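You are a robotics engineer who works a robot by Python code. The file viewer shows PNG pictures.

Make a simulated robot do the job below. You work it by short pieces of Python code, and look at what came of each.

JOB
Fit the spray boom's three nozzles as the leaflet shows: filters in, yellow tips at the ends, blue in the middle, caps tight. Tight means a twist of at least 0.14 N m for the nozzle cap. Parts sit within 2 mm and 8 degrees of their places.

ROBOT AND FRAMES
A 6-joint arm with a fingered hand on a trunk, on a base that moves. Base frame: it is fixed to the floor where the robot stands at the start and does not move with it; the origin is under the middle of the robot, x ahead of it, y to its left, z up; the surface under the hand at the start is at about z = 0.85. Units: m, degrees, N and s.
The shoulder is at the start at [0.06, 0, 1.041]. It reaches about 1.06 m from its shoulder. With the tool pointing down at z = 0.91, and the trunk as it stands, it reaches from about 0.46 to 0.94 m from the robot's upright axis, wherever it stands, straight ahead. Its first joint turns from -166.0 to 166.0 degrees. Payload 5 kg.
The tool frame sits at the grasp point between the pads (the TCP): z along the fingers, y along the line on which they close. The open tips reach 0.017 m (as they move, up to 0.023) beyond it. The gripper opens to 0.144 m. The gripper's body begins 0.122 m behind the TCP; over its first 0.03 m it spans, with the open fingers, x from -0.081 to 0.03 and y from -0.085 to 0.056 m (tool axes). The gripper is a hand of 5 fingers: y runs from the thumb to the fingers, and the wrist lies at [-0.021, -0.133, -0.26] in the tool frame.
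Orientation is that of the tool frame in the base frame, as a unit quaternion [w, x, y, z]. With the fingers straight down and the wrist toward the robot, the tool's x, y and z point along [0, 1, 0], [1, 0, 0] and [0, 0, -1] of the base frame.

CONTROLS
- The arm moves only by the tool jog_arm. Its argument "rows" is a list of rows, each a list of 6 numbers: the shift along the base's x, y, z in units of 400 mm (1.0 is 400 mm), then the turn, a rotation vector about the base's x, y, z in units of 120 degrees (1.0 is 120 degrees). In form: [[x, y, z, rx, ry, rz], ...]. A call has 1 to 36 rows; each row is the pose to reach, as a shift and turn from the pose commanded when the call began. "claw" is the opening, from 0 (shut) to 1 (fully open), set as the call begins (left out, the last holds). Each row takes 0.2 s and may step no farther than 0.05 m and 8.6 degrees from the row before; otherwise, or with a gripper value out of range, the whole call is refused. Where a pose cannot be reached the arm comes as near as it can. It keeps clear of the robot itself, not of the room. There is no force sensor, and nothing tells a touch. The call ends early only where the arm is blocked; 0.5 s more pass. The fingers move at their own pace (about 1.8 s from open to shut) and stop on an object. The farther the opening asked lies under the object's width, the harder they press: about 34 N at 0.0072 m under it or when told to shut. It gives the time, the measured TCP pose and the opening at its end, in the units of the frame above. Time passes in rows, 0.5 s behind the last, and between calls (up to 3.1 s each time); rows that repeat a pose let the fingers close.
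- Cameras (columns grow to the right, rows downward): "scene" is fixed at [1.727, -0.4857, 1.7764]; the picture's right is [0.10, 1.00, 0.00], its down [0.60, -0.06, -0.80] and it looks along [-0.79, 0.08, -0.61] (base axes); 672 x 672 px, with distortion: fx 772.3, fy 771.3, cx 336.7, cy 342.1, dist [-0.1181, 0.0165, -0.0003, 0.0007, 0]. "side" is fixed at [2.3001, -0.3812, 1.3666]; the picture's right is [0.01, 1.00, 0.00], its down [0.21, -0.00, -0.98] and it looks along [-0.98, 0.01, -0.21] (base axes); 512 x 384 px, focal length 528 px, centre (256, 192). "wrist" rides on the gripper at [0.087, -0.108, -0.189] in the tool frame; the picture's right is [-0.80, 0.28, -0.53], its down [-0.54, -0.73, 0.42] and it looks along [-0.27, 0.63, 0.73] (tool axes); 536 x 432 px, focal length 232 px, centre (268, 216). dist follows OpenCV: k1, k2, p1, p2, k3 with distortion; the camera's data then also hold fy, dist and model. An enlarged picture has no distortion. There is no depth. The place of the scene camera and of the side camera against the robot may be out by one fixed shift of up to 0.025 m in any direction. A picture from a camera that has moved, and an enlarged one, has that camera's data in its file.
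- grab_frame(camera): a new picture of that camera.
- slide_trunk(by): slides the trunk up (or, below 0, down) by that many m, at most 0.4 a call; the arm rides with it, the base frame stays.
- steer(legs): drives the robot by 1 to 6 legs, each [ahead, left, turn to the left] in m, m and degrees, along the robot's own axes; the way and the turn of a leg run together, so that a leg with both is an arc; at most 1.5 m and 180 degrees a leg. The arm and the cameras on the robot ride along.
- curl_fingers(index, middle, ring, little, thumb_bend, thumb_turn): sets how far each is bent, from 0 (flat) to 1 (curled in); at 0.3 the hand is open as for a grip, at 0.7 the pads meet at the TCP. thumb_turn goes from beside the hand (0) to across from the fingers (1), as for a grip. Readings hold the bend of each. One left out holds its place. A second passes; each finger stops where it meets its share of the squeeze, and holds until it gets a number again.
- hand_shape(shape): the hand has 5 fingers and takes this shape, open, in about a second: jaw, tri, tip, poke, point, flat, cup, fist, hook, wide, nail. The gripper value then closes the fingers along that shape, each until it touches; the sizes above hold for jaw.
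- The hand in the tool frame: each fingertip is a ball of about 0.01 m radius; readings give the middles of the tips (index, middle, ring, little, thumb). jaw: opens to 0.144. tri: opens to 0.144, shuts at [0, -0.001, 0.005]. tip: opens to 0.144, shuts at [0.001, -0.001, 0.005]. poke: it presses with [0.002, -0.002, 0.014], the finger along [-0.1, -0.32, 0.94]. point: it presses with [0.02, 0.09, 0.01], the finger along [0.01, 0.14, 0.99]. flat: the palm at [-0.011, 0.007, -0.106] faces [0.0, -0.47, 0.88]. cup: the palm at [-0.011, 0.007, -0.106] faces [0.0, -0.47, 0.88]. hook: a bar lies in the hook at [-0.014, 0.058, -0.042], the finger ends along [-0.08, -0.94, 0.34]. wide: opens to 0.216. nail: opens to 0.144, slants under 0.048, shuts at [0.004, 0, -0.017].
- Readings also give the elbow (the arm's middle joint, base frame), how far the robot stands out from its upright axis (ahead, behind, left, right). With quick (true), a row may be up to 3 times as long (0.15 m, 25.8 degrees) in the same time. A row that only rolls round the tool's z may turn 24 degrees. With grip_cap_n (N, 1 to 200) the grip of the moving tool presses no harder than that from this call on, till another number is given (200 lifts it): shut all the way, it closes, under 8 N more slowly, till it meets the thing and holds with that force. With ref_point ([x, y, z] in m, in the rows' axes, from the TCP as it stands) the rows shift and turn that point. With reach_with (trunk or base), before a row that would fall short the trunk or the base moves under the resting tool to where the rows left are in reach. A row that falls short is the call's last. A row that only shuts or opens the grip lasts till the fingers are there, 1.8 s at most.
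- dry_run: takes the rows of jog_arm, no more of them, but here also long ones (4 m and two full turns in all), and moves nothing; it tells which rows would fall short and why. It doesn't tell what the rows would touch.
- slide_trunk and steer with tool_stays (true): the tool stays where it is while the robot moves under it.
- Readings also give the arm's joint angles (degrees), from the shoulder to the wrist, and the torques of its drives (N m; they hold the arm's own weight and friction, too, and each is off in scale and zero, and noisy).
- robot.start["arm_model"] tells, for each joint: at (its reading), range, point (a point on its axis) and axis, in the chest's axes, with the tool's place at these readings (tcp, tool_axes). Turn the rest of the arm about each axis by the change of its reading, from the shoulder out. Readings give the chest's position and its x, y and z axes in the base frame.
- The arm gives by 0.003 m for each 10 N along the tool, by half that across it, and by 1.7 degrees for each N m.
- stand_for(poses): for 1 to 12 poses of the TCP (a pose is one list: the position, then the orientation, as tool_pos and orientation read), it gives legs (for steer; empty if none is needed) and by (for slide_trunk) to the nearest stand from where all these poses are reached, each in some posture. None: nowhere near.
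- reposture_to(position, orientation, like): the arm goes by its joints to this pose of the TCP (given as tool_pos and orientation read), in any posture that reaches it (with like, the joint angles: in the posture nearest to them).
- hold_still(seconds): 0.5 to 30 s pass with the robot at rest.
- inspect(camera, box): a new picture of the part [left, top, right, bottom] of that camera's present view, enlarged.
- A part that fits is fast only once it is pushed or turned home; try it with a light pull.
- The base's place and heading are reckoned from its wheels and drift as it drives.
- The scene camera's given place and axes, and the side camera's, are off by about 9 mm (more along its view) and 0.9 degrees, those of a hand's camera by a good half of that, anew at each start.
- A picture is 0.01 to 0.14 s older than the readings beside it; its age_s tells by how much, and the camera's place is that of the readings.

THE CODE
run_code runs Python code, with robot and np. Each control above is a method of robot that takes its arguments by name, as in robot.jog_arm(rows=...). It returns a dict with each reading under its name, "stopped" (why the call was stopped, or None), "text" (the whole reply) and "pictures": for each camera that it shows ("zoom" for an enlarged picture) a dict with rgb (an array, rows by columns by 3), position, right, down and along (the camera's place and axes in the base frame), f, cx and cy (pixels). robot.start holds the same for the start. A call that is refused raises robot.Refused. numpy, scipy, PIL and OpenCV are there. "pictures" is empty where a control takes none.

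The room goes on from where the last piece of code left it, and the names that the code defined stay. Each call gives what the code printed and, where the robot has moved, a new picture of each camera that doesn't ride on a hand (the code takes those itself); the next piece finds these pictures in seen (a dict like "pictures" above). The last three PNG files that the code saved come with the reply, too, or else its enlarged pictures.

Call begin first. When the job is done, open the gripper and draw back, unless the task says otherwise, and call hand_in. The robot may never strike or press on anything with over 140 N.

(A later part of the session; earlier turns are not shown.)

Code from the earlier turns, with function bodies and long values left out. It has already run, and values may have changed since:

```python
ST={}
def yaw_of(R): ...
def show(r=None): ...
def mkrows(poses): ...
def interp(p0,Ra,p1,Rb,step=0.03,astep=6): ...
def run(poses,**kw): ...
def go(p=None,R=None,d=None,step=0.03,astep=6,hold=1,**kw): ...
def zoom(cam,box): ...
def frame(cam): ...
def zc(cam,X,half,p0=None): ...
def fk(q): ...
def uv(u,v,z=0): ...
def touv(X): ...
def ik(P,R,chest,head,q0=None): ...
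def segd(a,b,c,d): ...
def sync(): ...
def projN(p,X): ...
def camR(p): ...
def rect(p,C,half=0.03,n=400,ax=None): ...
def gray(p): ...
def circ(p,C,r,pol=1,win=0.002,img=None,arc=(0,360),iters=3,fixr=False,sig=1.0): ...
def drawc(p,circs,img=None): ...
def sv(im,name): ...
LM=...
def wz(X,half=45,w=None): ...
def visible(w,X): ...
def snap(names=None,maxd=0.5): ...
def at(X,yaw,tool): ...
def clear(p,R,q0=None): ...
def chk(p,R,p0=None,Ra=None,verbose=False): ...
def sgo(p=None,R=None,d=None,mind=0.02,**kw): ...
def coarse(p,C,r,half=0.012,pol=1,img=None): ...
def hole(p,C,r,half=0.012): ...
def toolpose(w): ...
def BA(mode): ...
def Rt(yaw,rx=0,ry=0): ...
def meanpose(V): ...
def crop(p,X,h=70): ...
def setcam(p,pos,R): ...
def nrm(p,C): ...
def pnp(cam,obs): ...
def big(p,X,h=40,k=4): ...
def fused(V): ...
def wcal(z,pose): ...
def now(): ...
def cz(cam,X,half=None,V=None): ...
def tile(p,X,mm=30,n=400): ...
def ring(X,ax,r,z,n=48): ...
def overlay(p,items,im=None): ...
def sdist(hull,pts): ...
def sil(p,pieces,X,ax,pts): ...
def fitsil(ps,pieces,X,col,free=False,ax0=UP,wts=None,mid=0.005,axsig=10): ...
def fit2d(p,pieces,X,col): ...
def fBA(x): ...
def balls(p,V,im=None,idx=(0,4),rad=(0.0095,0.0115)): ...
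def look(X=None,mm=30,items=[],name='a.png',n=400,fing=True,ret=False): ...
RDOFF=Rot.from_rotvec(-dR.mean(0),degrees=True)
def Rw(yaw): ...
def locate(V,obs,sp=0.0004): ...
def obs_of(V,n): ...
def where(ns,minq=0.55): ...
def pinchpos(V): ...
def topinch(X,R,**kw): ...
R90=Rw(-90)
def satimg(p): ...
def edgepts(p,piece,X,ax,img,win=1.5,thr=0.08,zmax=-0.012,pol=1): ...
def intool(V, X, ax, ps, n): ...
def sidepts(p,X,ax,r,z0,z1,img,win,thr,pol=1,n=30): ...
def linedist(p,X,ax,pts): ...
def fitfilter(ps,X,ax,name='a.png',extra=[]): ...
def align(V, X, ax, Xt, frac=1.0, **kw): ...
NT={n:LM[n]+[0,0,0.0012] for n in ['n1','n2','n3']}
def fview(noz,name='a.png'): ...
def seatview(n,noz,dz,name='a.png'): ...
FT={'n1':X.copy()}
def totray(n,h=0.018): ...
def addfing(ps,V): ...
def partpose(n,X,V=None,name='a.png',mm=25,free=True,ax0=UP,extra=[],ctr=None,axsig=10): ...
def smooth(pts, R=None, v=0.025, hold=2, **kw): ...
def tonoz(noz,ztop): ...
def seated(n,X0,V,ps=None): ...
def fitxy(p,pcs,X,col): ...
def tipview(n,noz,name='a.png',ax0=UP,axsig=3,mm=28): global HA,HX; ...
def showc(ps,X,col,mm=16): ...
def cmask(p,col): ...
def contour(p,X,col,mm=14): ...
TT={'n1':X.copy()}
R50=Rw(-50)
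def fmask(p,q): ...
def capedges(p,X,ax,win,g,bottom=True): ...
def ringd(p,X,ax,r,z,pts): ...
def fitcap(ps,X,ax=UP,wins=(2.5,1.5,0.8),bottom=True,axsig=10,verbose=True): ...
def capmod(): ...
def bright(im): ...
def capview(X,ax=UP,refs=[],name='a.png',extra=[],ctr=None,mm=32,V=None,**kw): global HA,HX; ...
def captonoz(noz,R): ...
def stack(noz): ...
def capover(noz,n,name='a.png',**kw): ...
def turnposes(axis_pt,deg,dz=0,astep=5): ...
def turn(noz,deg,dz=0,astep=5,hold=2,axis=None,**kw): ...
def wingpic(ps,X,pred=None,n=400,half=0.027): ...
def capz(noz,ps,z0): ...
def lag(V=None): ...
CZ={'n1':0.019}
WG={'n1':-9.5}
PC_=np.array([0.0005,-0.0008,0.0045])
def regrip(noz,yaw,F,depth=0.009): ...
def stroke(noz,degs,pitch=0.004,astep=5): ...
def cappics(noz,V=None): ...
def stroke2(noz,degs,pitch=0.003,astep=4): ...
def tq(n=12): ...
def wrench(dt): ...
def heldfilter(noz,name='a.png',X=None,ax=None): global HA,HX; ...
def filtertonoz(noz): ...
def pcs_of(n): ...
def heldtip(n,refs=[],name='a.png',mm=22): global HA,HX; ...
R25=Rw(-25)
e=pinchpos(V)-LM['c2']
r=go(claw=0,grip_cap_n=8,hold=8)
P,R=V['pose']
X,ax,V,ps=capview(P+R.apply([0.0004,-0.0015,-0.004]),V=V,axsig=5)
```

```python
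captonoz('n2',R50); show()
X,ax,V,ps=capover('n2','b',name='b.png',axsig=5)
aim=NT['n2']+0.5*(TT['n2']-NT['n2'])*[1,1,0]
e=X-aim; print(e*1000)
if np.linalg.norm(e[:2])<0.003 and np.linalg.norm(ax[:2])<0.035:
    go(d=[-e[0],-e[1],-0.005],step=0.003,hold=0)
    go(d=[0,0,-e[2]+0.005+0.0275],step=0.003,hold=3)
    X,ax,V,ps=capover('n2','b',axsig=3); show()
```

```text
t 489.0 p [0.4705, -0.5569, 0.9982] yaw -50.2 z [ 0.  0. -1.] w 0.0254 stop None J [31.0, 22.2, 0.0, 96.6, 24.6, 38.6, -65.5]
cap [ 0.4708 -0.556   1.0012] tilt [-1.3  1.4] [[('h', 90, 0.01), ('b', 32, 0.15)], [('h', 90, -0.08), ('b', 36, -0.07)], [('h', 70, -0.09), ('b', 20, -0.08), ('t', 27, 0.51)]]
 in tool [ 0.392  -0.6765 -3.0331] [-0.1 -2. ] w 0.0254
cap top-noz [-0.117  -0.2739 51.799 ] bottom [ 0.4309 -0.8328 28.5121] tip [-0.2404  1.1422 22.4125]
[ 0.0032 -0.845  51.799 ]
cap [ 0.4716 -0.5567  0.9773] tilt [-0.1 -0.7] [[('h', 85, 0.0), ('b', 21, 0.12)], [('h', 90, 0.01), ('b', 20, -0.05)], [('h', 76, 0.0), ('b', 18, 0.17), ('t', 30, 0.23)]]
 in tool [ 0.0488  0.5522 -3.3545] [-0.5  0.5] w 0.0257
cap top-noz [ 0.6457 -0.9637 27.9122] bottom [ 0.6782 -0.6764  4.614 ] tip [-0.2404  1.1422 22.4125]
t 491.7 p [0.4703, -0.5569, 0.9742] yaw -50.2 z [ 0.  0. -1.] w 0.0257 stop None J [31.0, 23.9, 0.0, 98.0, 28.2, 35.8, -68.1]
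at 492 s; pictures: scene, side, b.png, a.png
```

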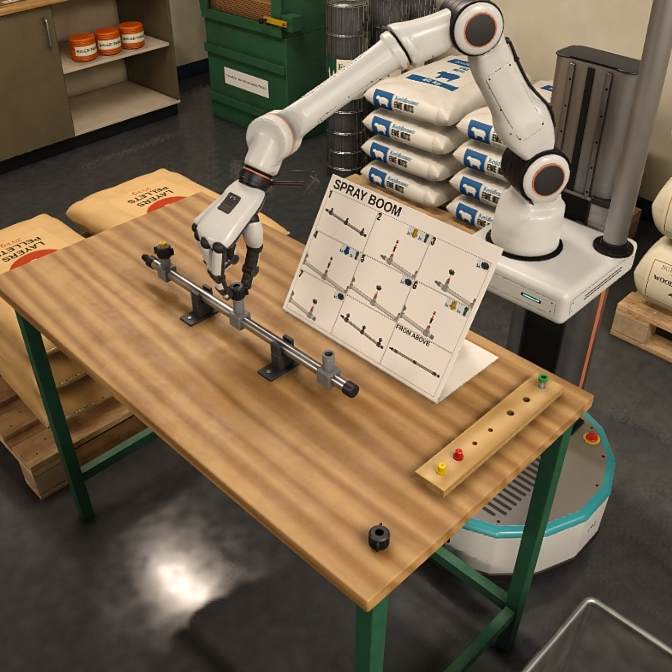

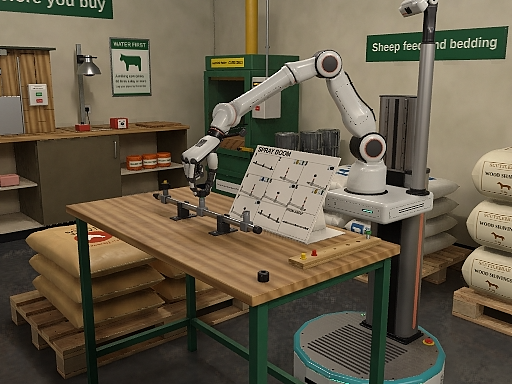

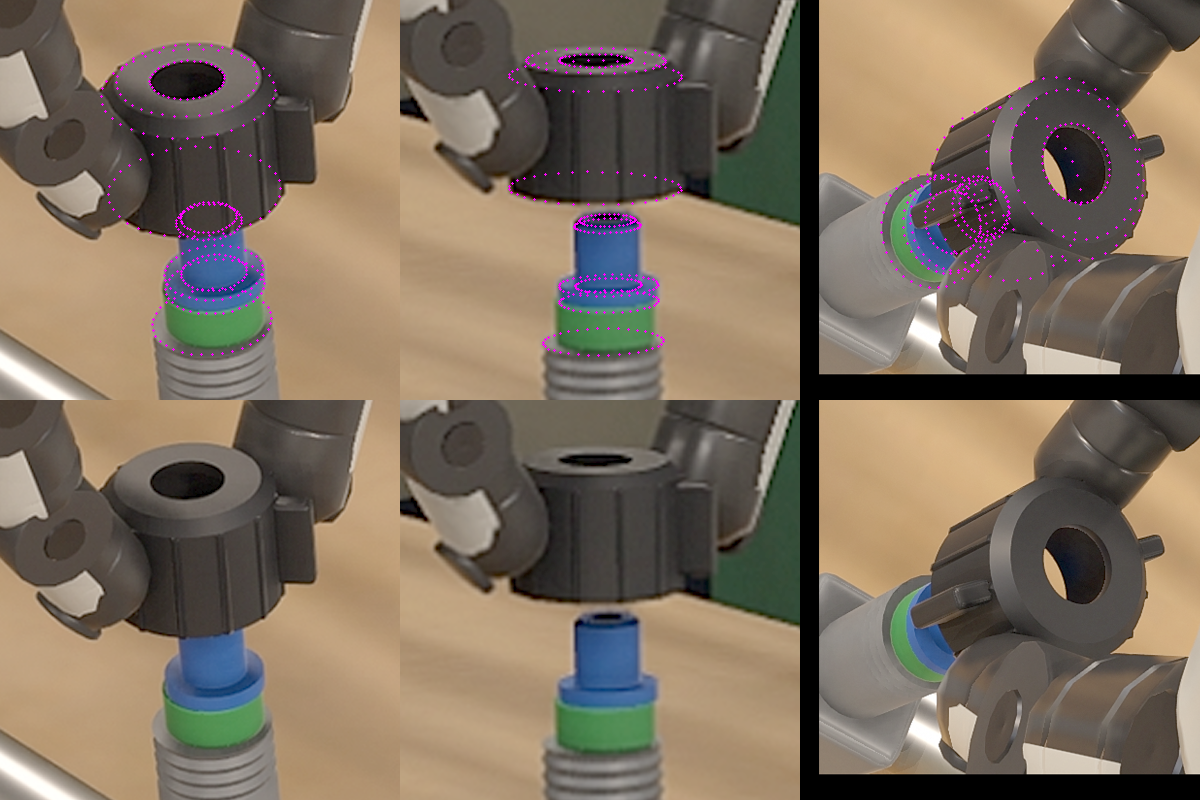

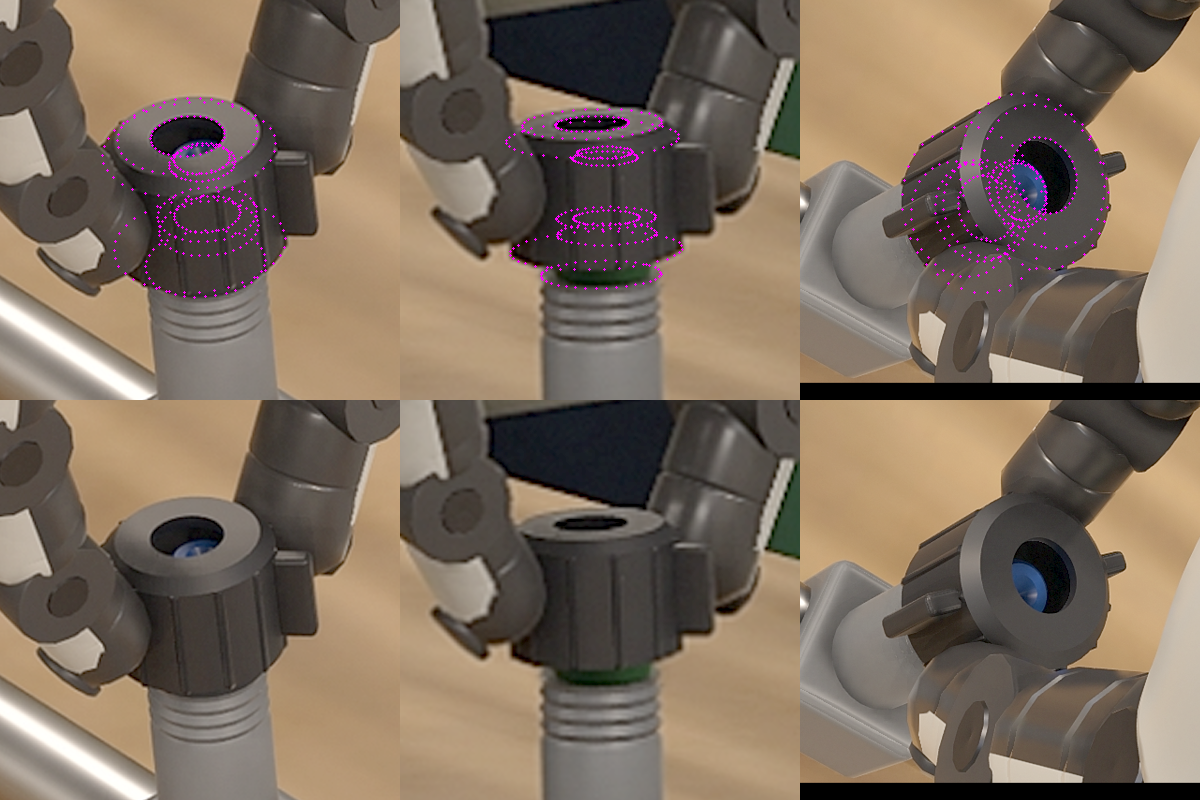

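```python
e=X-aim
go(d=[-e[0],-e[1],-0.001],hold=3)
X,ax,V,ps=capover('n2','b',axsig=3,name=None)
e=X-aim
go(d=[-e[0]*0.7,-e[1]*0.7,-0.001],hold=0)
go(d=[0,0,-e[2]+0.001+0.0225],step=0.001,hold=3)
X,ax,V,ps=capover('n2','b',axsig=3); show(); print(ST['r']['joint torques'])
```

```text
cap [ 0.4709 -0.5548  0.9761] tilt [-0.  -0.6] [[('h', 82, -0.03), ('b', 31, 0.25)], [('h', 90, -0.04), ('b', 20, -0.06)], [('h', 73, -0.02), ('b', 18, 0.03), ('t', 27, 0.32)]]
 in tool [ 0.2324  0.4408 -3.4142] [-0.4  0.4] w 0.0257
cap top-noz [-0.0618  0.8896 26.7043] bottom [-0.0441  1.136   3.4056] tip [-0.2404  1.1422 22.4125]
cap [ 0.4708 -0.5546  0.9725] tilt [0.8 0.2] [[('h', 74, -0.01), ('b', 30, 0.2)], [('h', 56, 0.15), ('b', 18, -0.23)], [('h', 72, 0.05), ('b', 18, 0.11), ('t', 24, 0.26)]]
 in tool [ 0.2824  0.2357 -3.548 ] [0.7 0.4] w 0.0255
cap top-noz [-0.1109  1.1193 23.0467] bottom [-0.4319  1.0443 -0.2509] tip [-0.2404  1.1422 22.4125]
t 494.6 p [0.4709, -0.5541, 0.9694] yaw -50.2 z [ 0.0026 -0.0012 -1.    ] w 0.0255 stop None J [31.0, 24.0, 0.0, 98.6, 29.2, 35.1, -68.8]
[1.09, -28.41, 1.0, -15.37, 1.13, -0.95, -0.09]
at 495 s; pictures: scene, side, a.png
```

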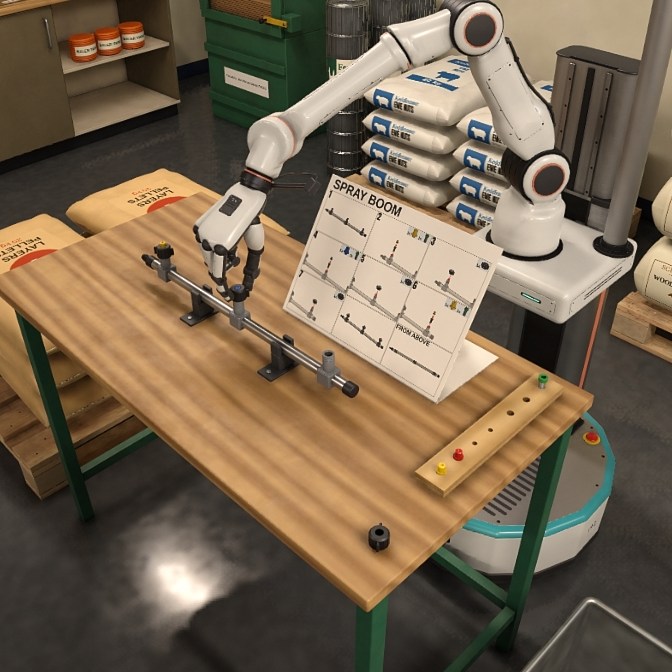

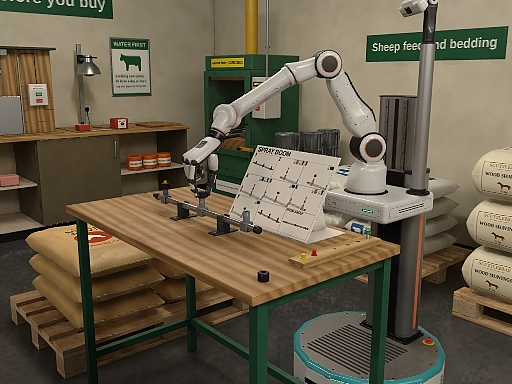

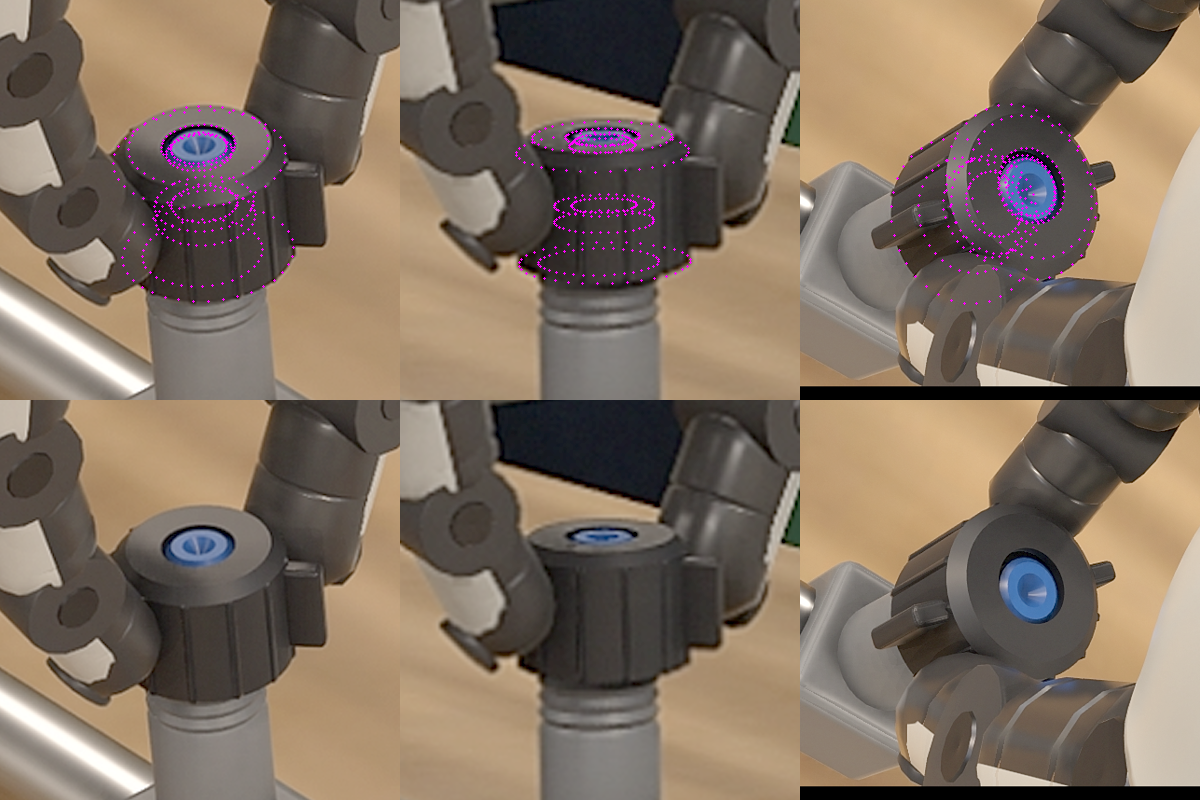

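```python
go(d=[0.0001,-0.0010,0],hold=1)
go(d=[0,0,-0.0045],step=0.001,hold=3)
X,ax,V,ps=capover('n2','b',axsig=3); show(); print(ST['r']['joint torques'])
CZ['n2']=0.020; WG['n2']=-98.2
V,ps,z=cappics('n2'); print(z*1000); sv(wingpic(ps,NT['n2']+[0,0,CZ['n2']],WG['n2']),'b.png')
for y in [-10,-25,-50,-90,-130,-145]:
    R=Rw(y); print(y,clear(NT['n2']+[0,0,0.005]-R.apply(PC_),R))
```

```text
cap [ 0.4707 -0.5555  0.9694] tilt [-1.2 -0.2] [[('h', 79, 0.12), ('b', 29, 0.09)], [('h', 68, -0.15), ('b', 16, -0.24)], [('h', 63, 0.3), ('b', 19, 0.4), ('t', 28, 0.06)]]
 in tool [ 0.0447  0.3679 -4.1807] [-1.  -0.5] w 0.0255
cap top-noz [-0.2232  0.2266 20.0043] bottom [ 0.2733  0.3211 -3.2902] tip [-0.2404  1.1422 22.4125]
t 496.9 p [0.4698, -0.5557, 0.9664] yaw -50.1 z [ 0.0026 -0.0012 -1.    ] w 0.0255 stop None J [31.1, 24.3, 0.0, 98.5, 29.8, 34.7, -69.4]
[1.91, -27.45, 0.85, -14.63, 0.85, -0.89, -0.2]
[19.9359 20.4831]
-10 (np.float64(0.09906057148114553), 16, np.float64(5.1800037508366937e-14), array([  34.853 ,   37.6353,    0.    ,   78.9306,   22.4675,   71.2254, -115.5511]))
-25 (np.float64(0.10164042303794144), 16, np.float64(1.466428107984417e-11), array([  34.1087,   32.2814,    0.    ,   87.5779,   28.8244,   56.8631, -101.2757]))
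-50 (np.float64(0.11044797744693052), 15, np.float64(9.605817667527547e-12), array([ 30.7588,  25.3221,   0.    ,  98.3634,  30.9213,  34.2499, -70.3397]))
-90 (np.float64(0.12157106978041934), 25, np.float64(5.4961289044936535e-09), array([ 21.3177,  21.7406,   0.    , 103.6615, -36.3275,  25.1634,  36.6077]))
-130 (np.float64(0.12996286750108485), 6, np.float64(4.622123052390967e-09), array([ 13.273 ,  28.8304,   0.    ,  92.8892, 151.3471, -59.8238, -70.9257]))
-145 (np.float64(0.11850907919916999), 6, np.float64(1.4103974061764332e-13), array([ 11.8392,  33.5894,   0.    ,  85.3646, 158.8693, -74.1672, -56.2705]))
at 497 s; pictures: scene, side, a.png, b.png
```

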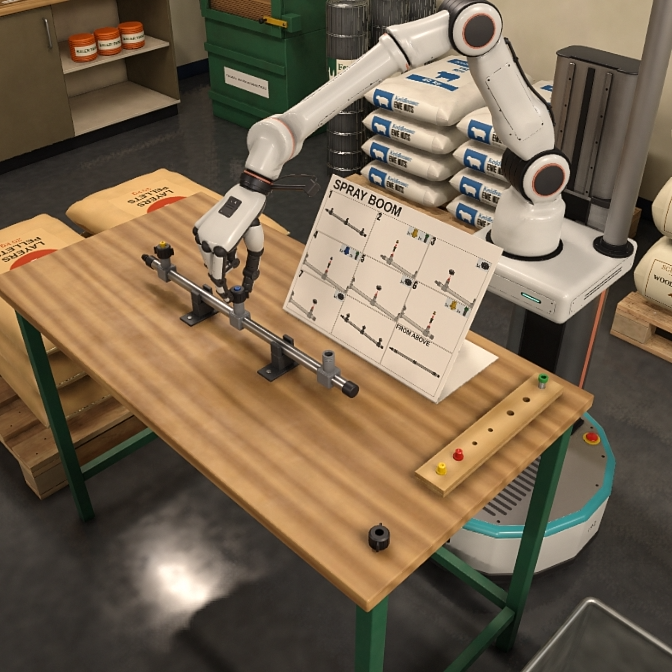

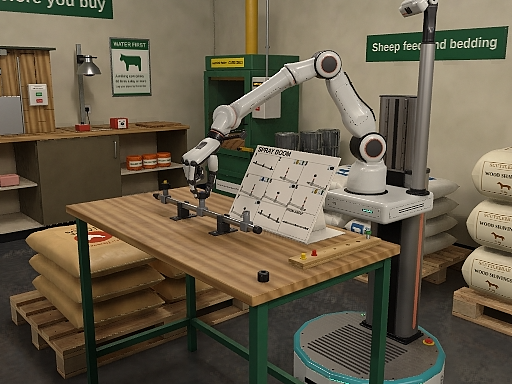

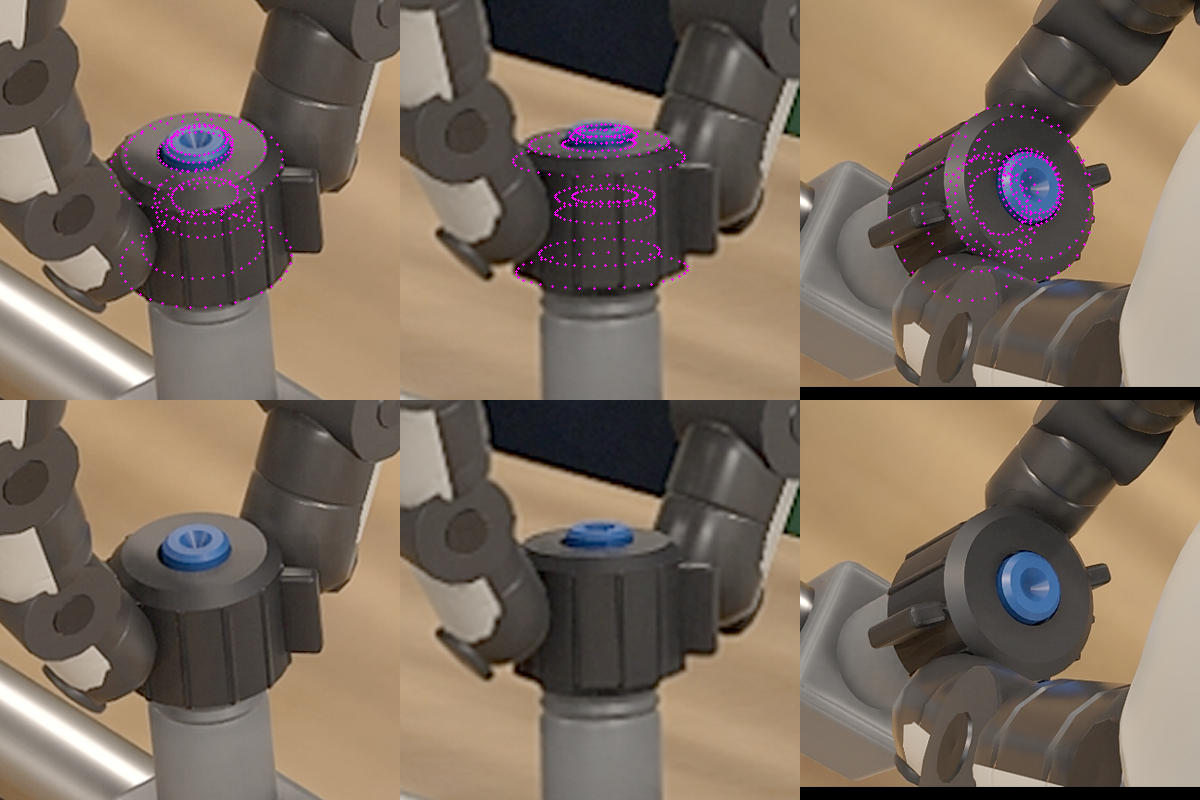

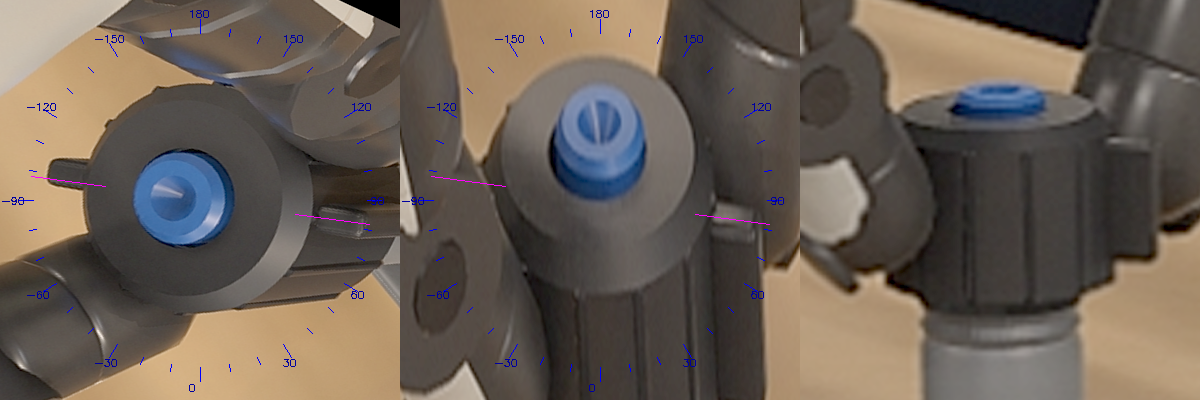

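```python
WG['n2']=-100; TOT={'n2':0}
def picky(noz,lo=-60,hi=-20,m=48):
    best=None
    for y in range(hi,lo-1,-1):
        d=abs((y-WG[noz]+90)%180-90)
        if d>=m: return y
        if best is None or d>best[0]: best=(d,y)
    return best[1]
w1=stroke('n2',[45,45],pitch=0.003,astep=4); WG['n2']+=2
y=picky('n2'); print('start',y)
w2=regrip('n2',y,10)
sv(np.vstack([w1,w2]),'a.png')
```

```text
yaw -95 lag [ 0.06 -0.05  0.18] tq [-0.52, -1.41, -0.01] w 0.0253 [0.0006, 0.0216, 0.0056] [0.0007, -0.0242, 0.0043]
yaw -140 lag [-0.01  0.2  -0.05] tq [-1.5, -0.79, -0.1] w 0.0255 [0.0006, 0.0216, 0.0056] [0.0007, -0.0242, 0.0043]
capz [19.245  18.7965]
start -56
open: capz [19.2338 18.7345] pinch err [-0.4677 -0.1097 10.5215]
gripped w 0.0255 [0.0002, 0.0214, 0.0067] [-0.0004, -0.0247, 0.0043]
at 511 s; pictures: scene, side, a.png
```

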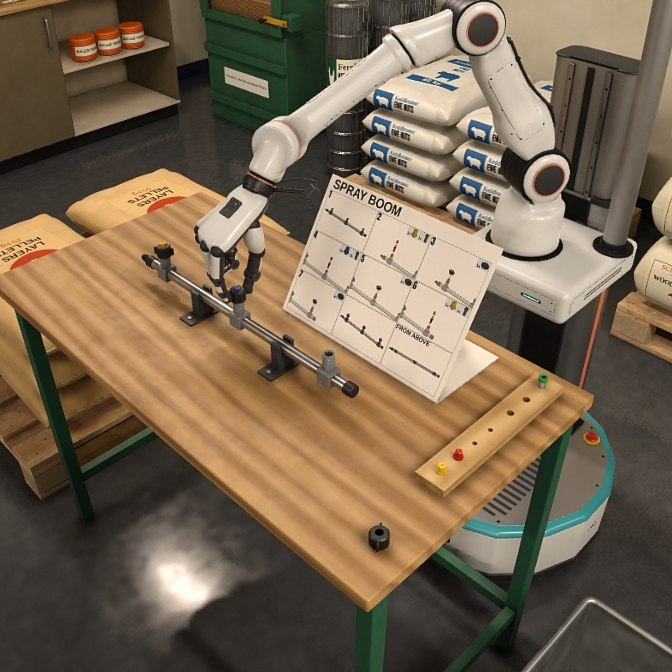

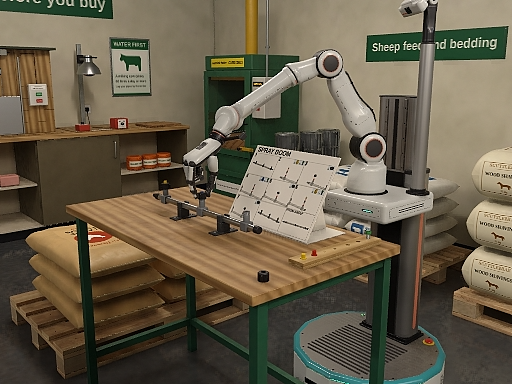

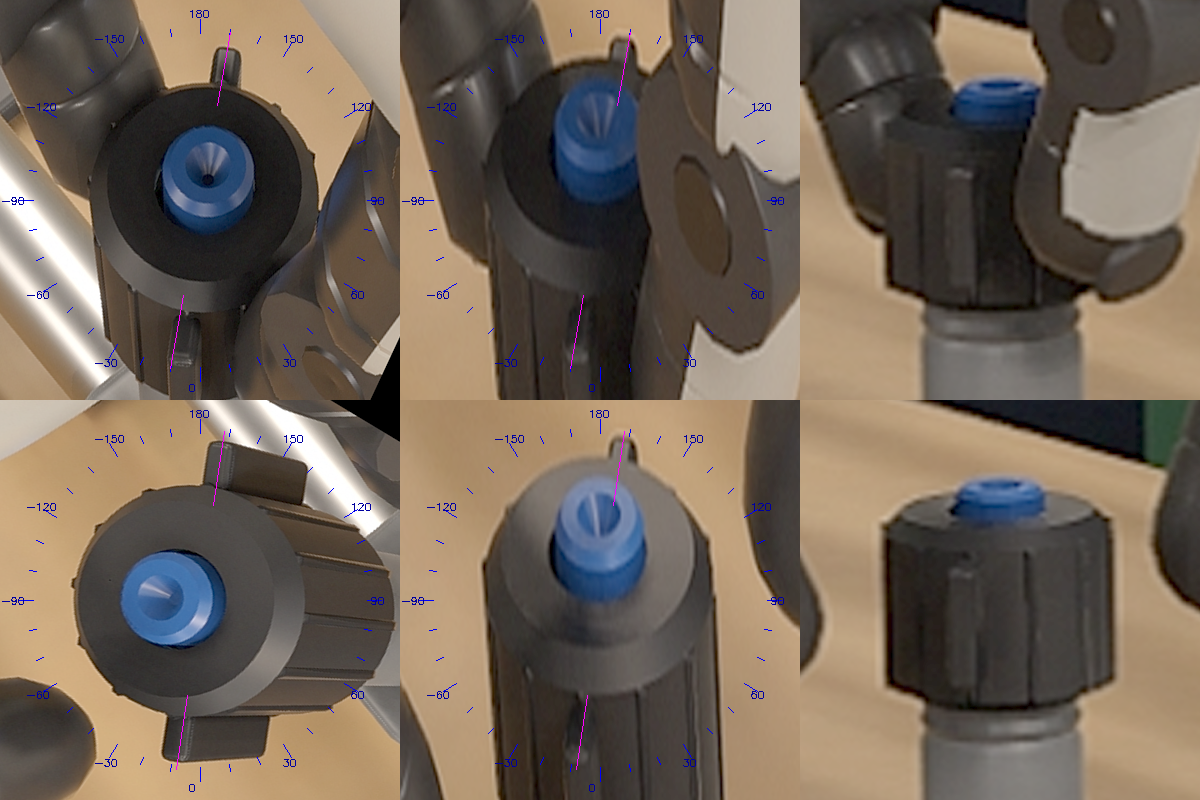

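```python
def cury(): return yaw_of(RDOFF.inv()*ST['cR'])
def runstroke(noz,end=-140,maxd=200):
    d=min(cury()-end,maxd); z0=CZ[noz]
    stroke(noz,[d],pitch=0.003,astep=4); WG[noz]+=3
    print('  stroke %.0f, sank %.2f (=%.0f deg), wing abs %.0f'%(d,(z0-CZ[noz])*1000,(z0-CZ[noz])/0.003*360,WG[noz]))
    if abs((z0-CZ[noz])/0.003*360-d)>25: raise RuntimeError('cap did not follow')
ims=[]
for k in range(3):
    runstroke('n2')
    y=picky('n2',lo=-95); print('start',y)
    ims.append(regrip('n2',y,10))
sv(np.vstack(ims),'a.png')
```

```text
yaw -140 lag [-0.   -0.06  0.21] tq [-1.53, -0.71, 0.02] w 0.0243 [0.0012, 0.0194, 0.0059] [-0.0004, -0.0247, 0.0043]
capz [18.6851 18.7755]
  stroke 84, sank 0.55 (=66 deg), wing abs -269
start -20
open: capz [18.6973 18.8117] pinch err [-0.9795 -0.1581  9.6423]
gripped w 0.0257 [0.0013, 0.0227, 0.0059] [0.0001, -0.0245, 0.0041]
yaw -140 lag [ 0.03  0.09 -0.07] tq [-1.7, -0.84, -0.01] w 0.0249 [0.001, 0.0204, 0.0068] [0.0011, -0.0249, 0.003]
capz [17.6866 18.0509]
  stroke 120, sank 1.01 (=121 deg), wing abs -386
start -74
open: capz [17.7378 18.0618] pinch err [-0.038  -0.7132  8.5284]
gripped w 0.0265 [0.0014, 0.0209, 0.0051] [0.0001, -0.0253, 0.0041]
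yaw -140 lag [-0.01  0.01 -0.2 ] tq [-1.67, -0.93, 0.03] w 0.026 [0.0014, 0.0209, 0.0051] [0.0001, -0.0253, 0.0041]
capz [17.1693 17.3115]
  stroke 66, sank 0.57 (=68 deg), wing abs -449
start -20
open: capz [17.2135 17.6282] pinch err [-0.4686 -0.117   8.5576]
gripped w 0.0214 [0.0001, 0.022, 0.0068] [0.0002, -0.0247, 0.0037]
at 552 s; pictures: scene, side, a.png
```

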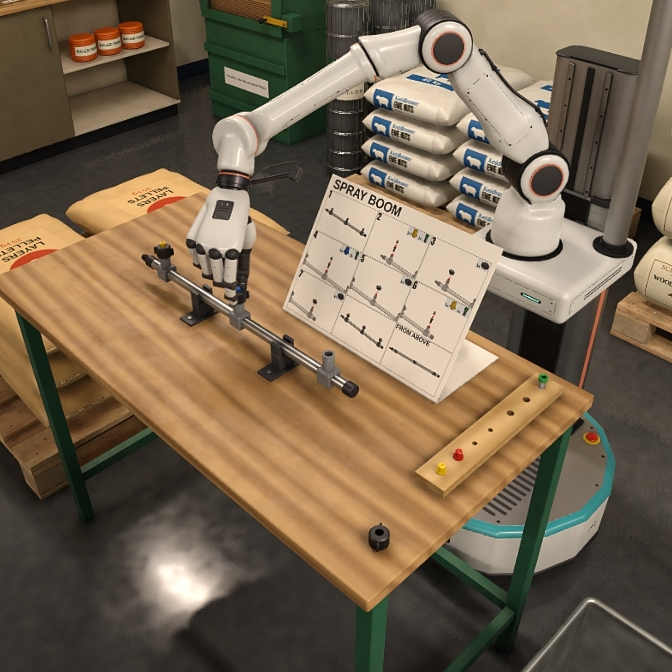

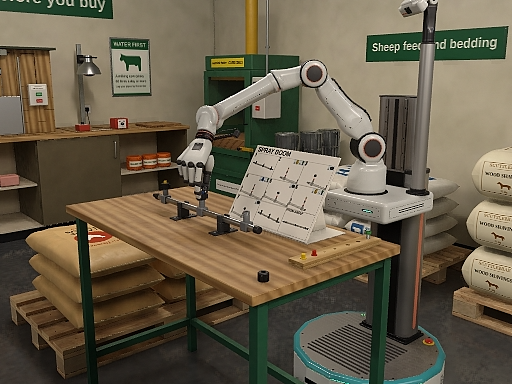

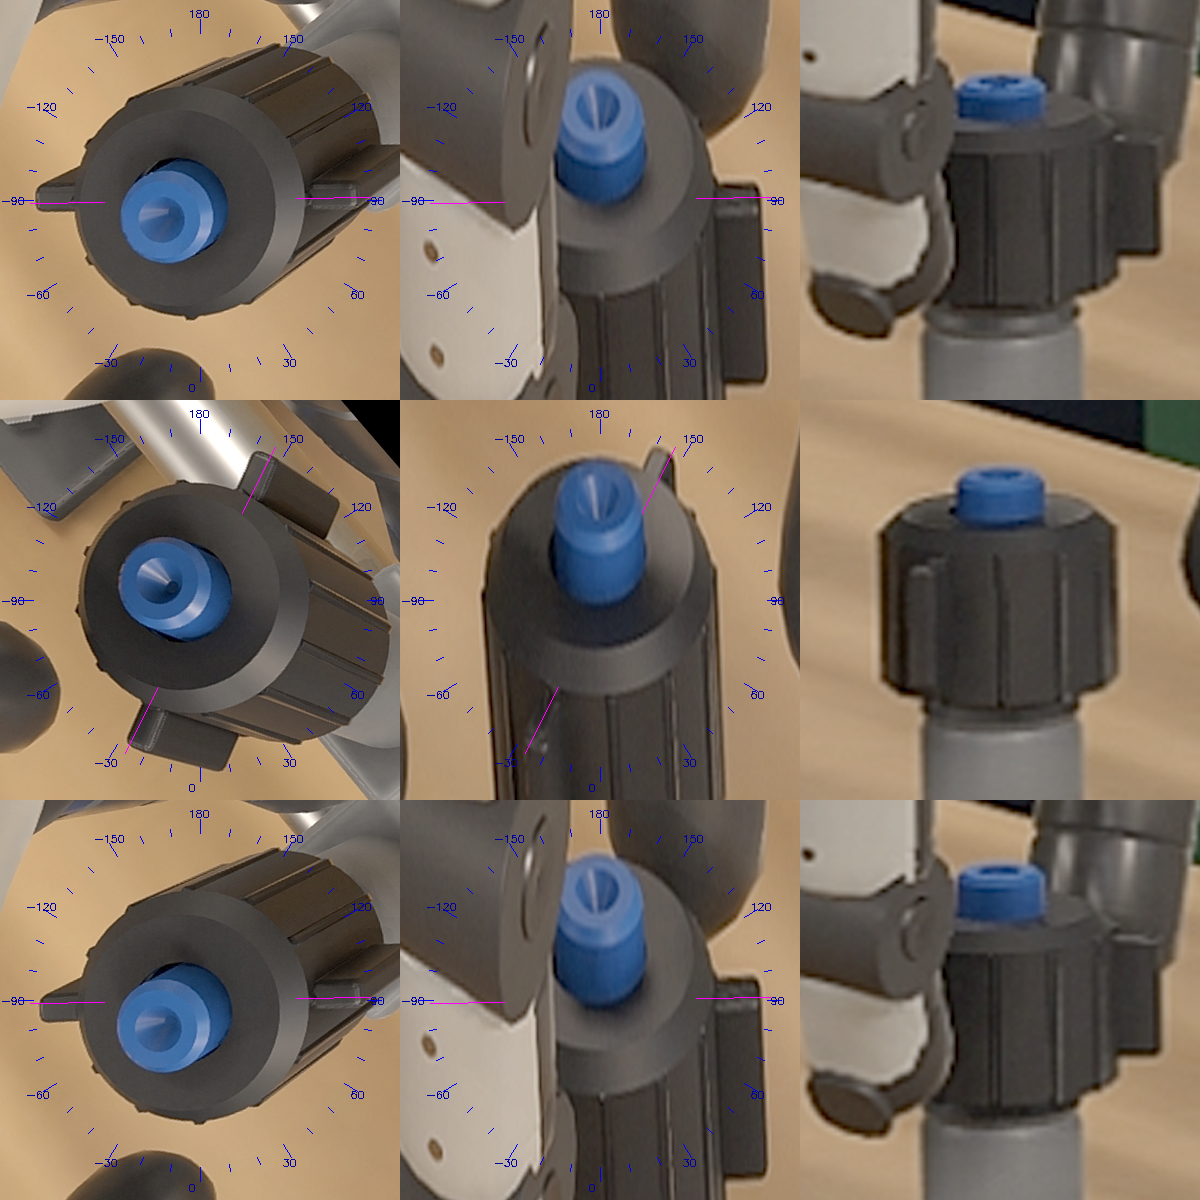

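```python
WG['n2']=-447
ims=[]
for k in range(3):
    runstroke('n2')
    y=picky('n2',lo=-95); print('start',y)
    ims.append(regrip('n2',y,10))
sv(np.vstack(ims),'a.png')
```

```text
yaw -140 lag [ 0.34 -0.01  0.17] tq [-1.66, -0.92, -0.03] w 0.0228 [0.0009, 0.0212, 0.0055] [0.0002, -0.0247, 0.0037]
capz [16.1581 15.6727]
  stroke 120, sank 1.06 (=127 deg), wing abs -564
start -72
open: capz [16.1683 16.2699] pinch err [-0.313  -0.214   7.2774]
gripped w 0.0246 [0.0011, 0.0208, 0.006] [-0.0001, -0.0244, 0.0036]
yaw -140 lag [0.04 0.01 0.34] tq [-2.39, -0.61, 0.02] w 0.0239 [0.0011, 0.0208, 0.006] [-0.001, -0.0237, 0.0033]
capz [15.6084 15.8708]
  stroke 68, sank 0.56 (=67 deg), wing abs -629
start -20
open: capz [15.5745 14.8424] pinch err [-0.3294  0.2223  6.5279]
gripped w 0.0217 [0.0009, 0.0214, 0.0057] [0.0003, -0.0245, 0.0044]
yaw -140 lag [ 0.17  0.03 -0.11] tq [-1.57, -0.72, 0.05] w 0.0226 [0.0009, 0.0214, 0.0057] [0.0003, -0.0245, 0.0044]
capz [14.6762 14.7905]
  stroke 120, sank 0.90 (=108 deg), wing abs -746
start -74
open: capz [14.6594 14.8876] pinch err [-0.7186 -0.911   5.4656]
gripped w 0.0234 [0.0014, 0.0209, 0.0059] [-0.0003, -0.025, 0.0041]
at 596 s; pictures: scene, side, a.png
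```

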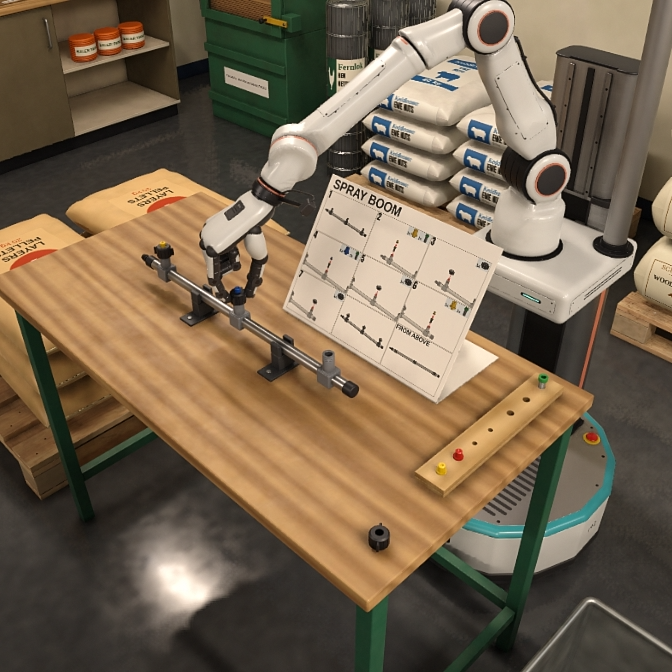

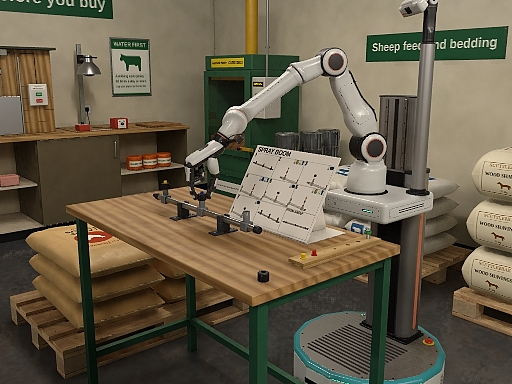

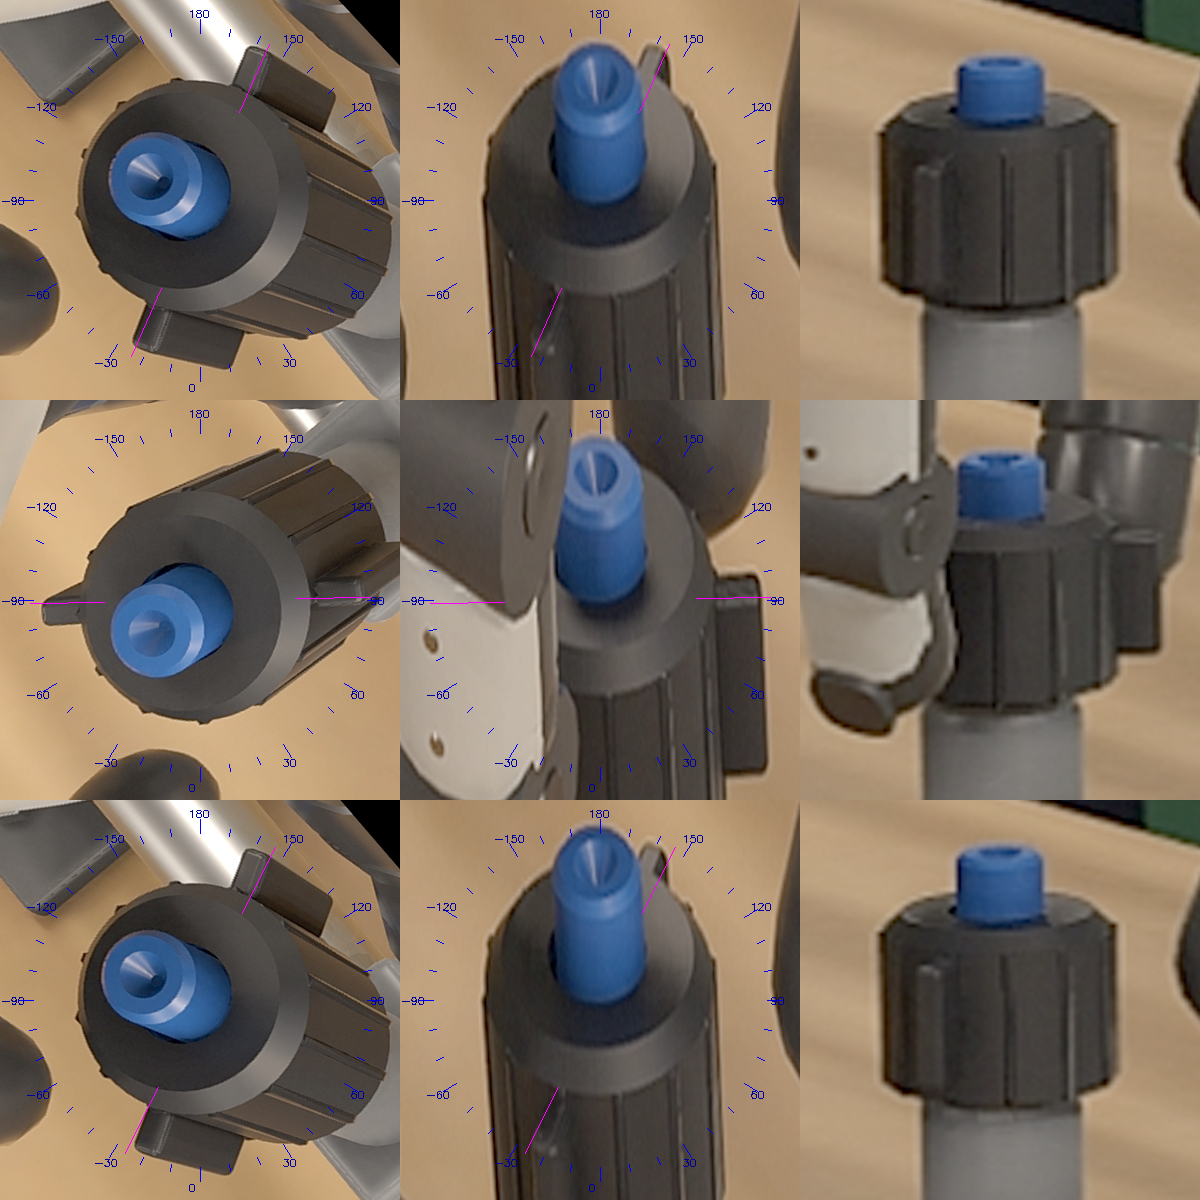

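```python
WG['n2']=-741
stroke('n2',[60],pitch=0.003,astep=4); WG['n2']+=4
w0=regrip('n2',-37,10)
def tighten(noz,steps,lim=0.6):
    ims=[]
    for d in steps:
        turn(noz,-d,dz=0,astep=3,hold=2); WG[noz]-=d
        V=now(); l=lag(V); ft=ST['r']['fingertips']
        V,ps,z=cappics(noz,V); w=wingpic(ps,NT[noz]+[0,0,CZ[noz]],WG[noz]); ims.append(w[:,:400])
        print('yaw %.0f lag'%cury(),l.round(2),'tq',ST['r']['joint torques'][4:],'thumb',ft[4],'pred wing %.0f'%((WG[noz]+180)%360-180),'z',z*1000)
        if l[2]>lim: break
    ims=ims[-6:]
    while len(ims)%3: ims.append(np.zeros_like(ims[0]))
    return np.vstack([np.hstack(ims[i:i+3]) for i in range(0,len(ims),3)])
w1=tighten('n2',[12,10,8,6,5,4,4])
sv(np.vstack([w0,w1]),'a.png')
```

```text
yaw -134 lag [-0.13  0.19 -0.02] tq [-1.83, -0.87, 0.02] w 0.0234 [0.0014, 0.0209, 0.0059] [-0.0014, -0.0246, 0.0035]
capz [14.2053 14.3947]
open: capz [14.19   14.4553] pinch err [-0.3092  0.0403  5.0466]
gripped w 0.027 [0.0014, 0.0213, 0.0061] [-0.0004, -0.0249, 0.0038]
yaw -49 lag [-0.25 -0.04  0.23] tq [1.87, 0.05, 0.14] thumb [-0.0018, -0.0247, 0.0042] pred wing -89 z [14.1943 14.5149]
yaw -59 lag [-0.15 -0.12  0.23] tq [1.5, -1.36, 0.16] thumb [-0.0007, -0.0247, 0.0044] pred wing -99 z [14.16   14.3821]
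yaw -67 lag [0.17 0.08 0.31] tq [1.07, -1.97, 0.27] thumb [0.0004, -0.0244, 0.0043] pred wing -107 z [14.0682 14.3954]
yaw -73 lag [-0.21  0.07  0.66] tq [0.58, -2.63, 0.18] thumb [0.0004, -0.0244, 0.0043] pred wing -113 z [14.0456 14.346 ]
at 614 s; pictures: scene, side, a.png
```

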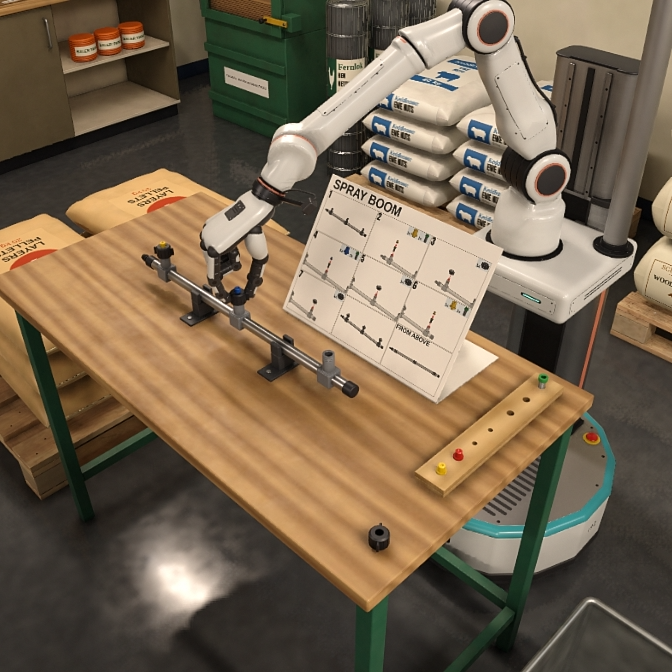

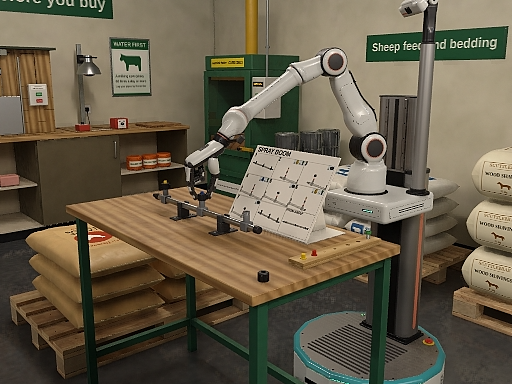

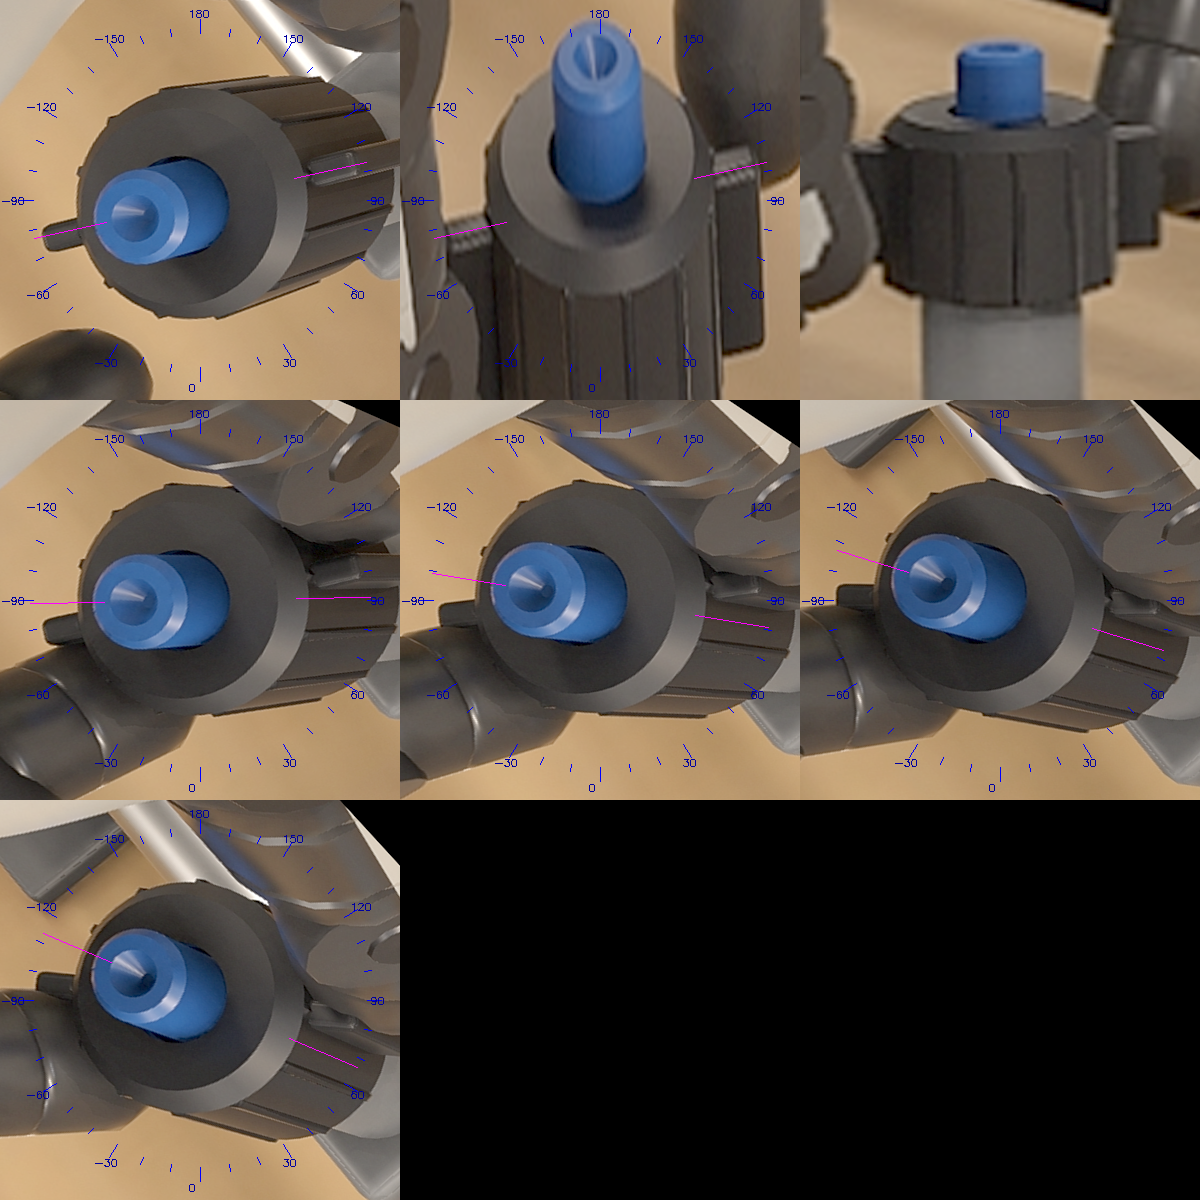

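```python
WG['n2']=-816
w1=tighten('n2',[4,3],lim=0.85)
t1=tq(10); l1=lag()
go(claw=0.052/0.144+0.005,hold=5)
t0=tq(10); l0=lag(); print('lag',l1,l0,'-> %.2f N m'%((l1-l0)[2]/1.7)); W,J=wrench(t1-t0); print('wrench',W)
V,ps,z=cappics('n2'); print(z*1000)
sv(np.vstack([w1,wingpic(ps,NT['n2']+[0,0,CZ['n2']],-100)]),'a.png')
```

```text
yaw -77 lag [0.   0.02 0.68] tq [0.22, -2.58, 0.13] thumb [0.0004, -0.0244, 0.0043] pred wing -100 z [14.0083 14.3153]
yaw -80 lag [-0.04  0.07  0.77] tq [0.08, -2.39, 0.08] thumb [-0.0009, -0.0244, 0.0049] pred wing -103 z [13.9969 14.2491]
lag [-0.0421  0.0407  0.846 ] [0.0307 0.1176 0.2216] -> 0.37 N m
wrench [-0.8624 -0.7517  2.6826  0.2567  0.1434 -0.3539]
[13.9843 14.2869]
at 629 s; pictures: scene, side, a.png
```

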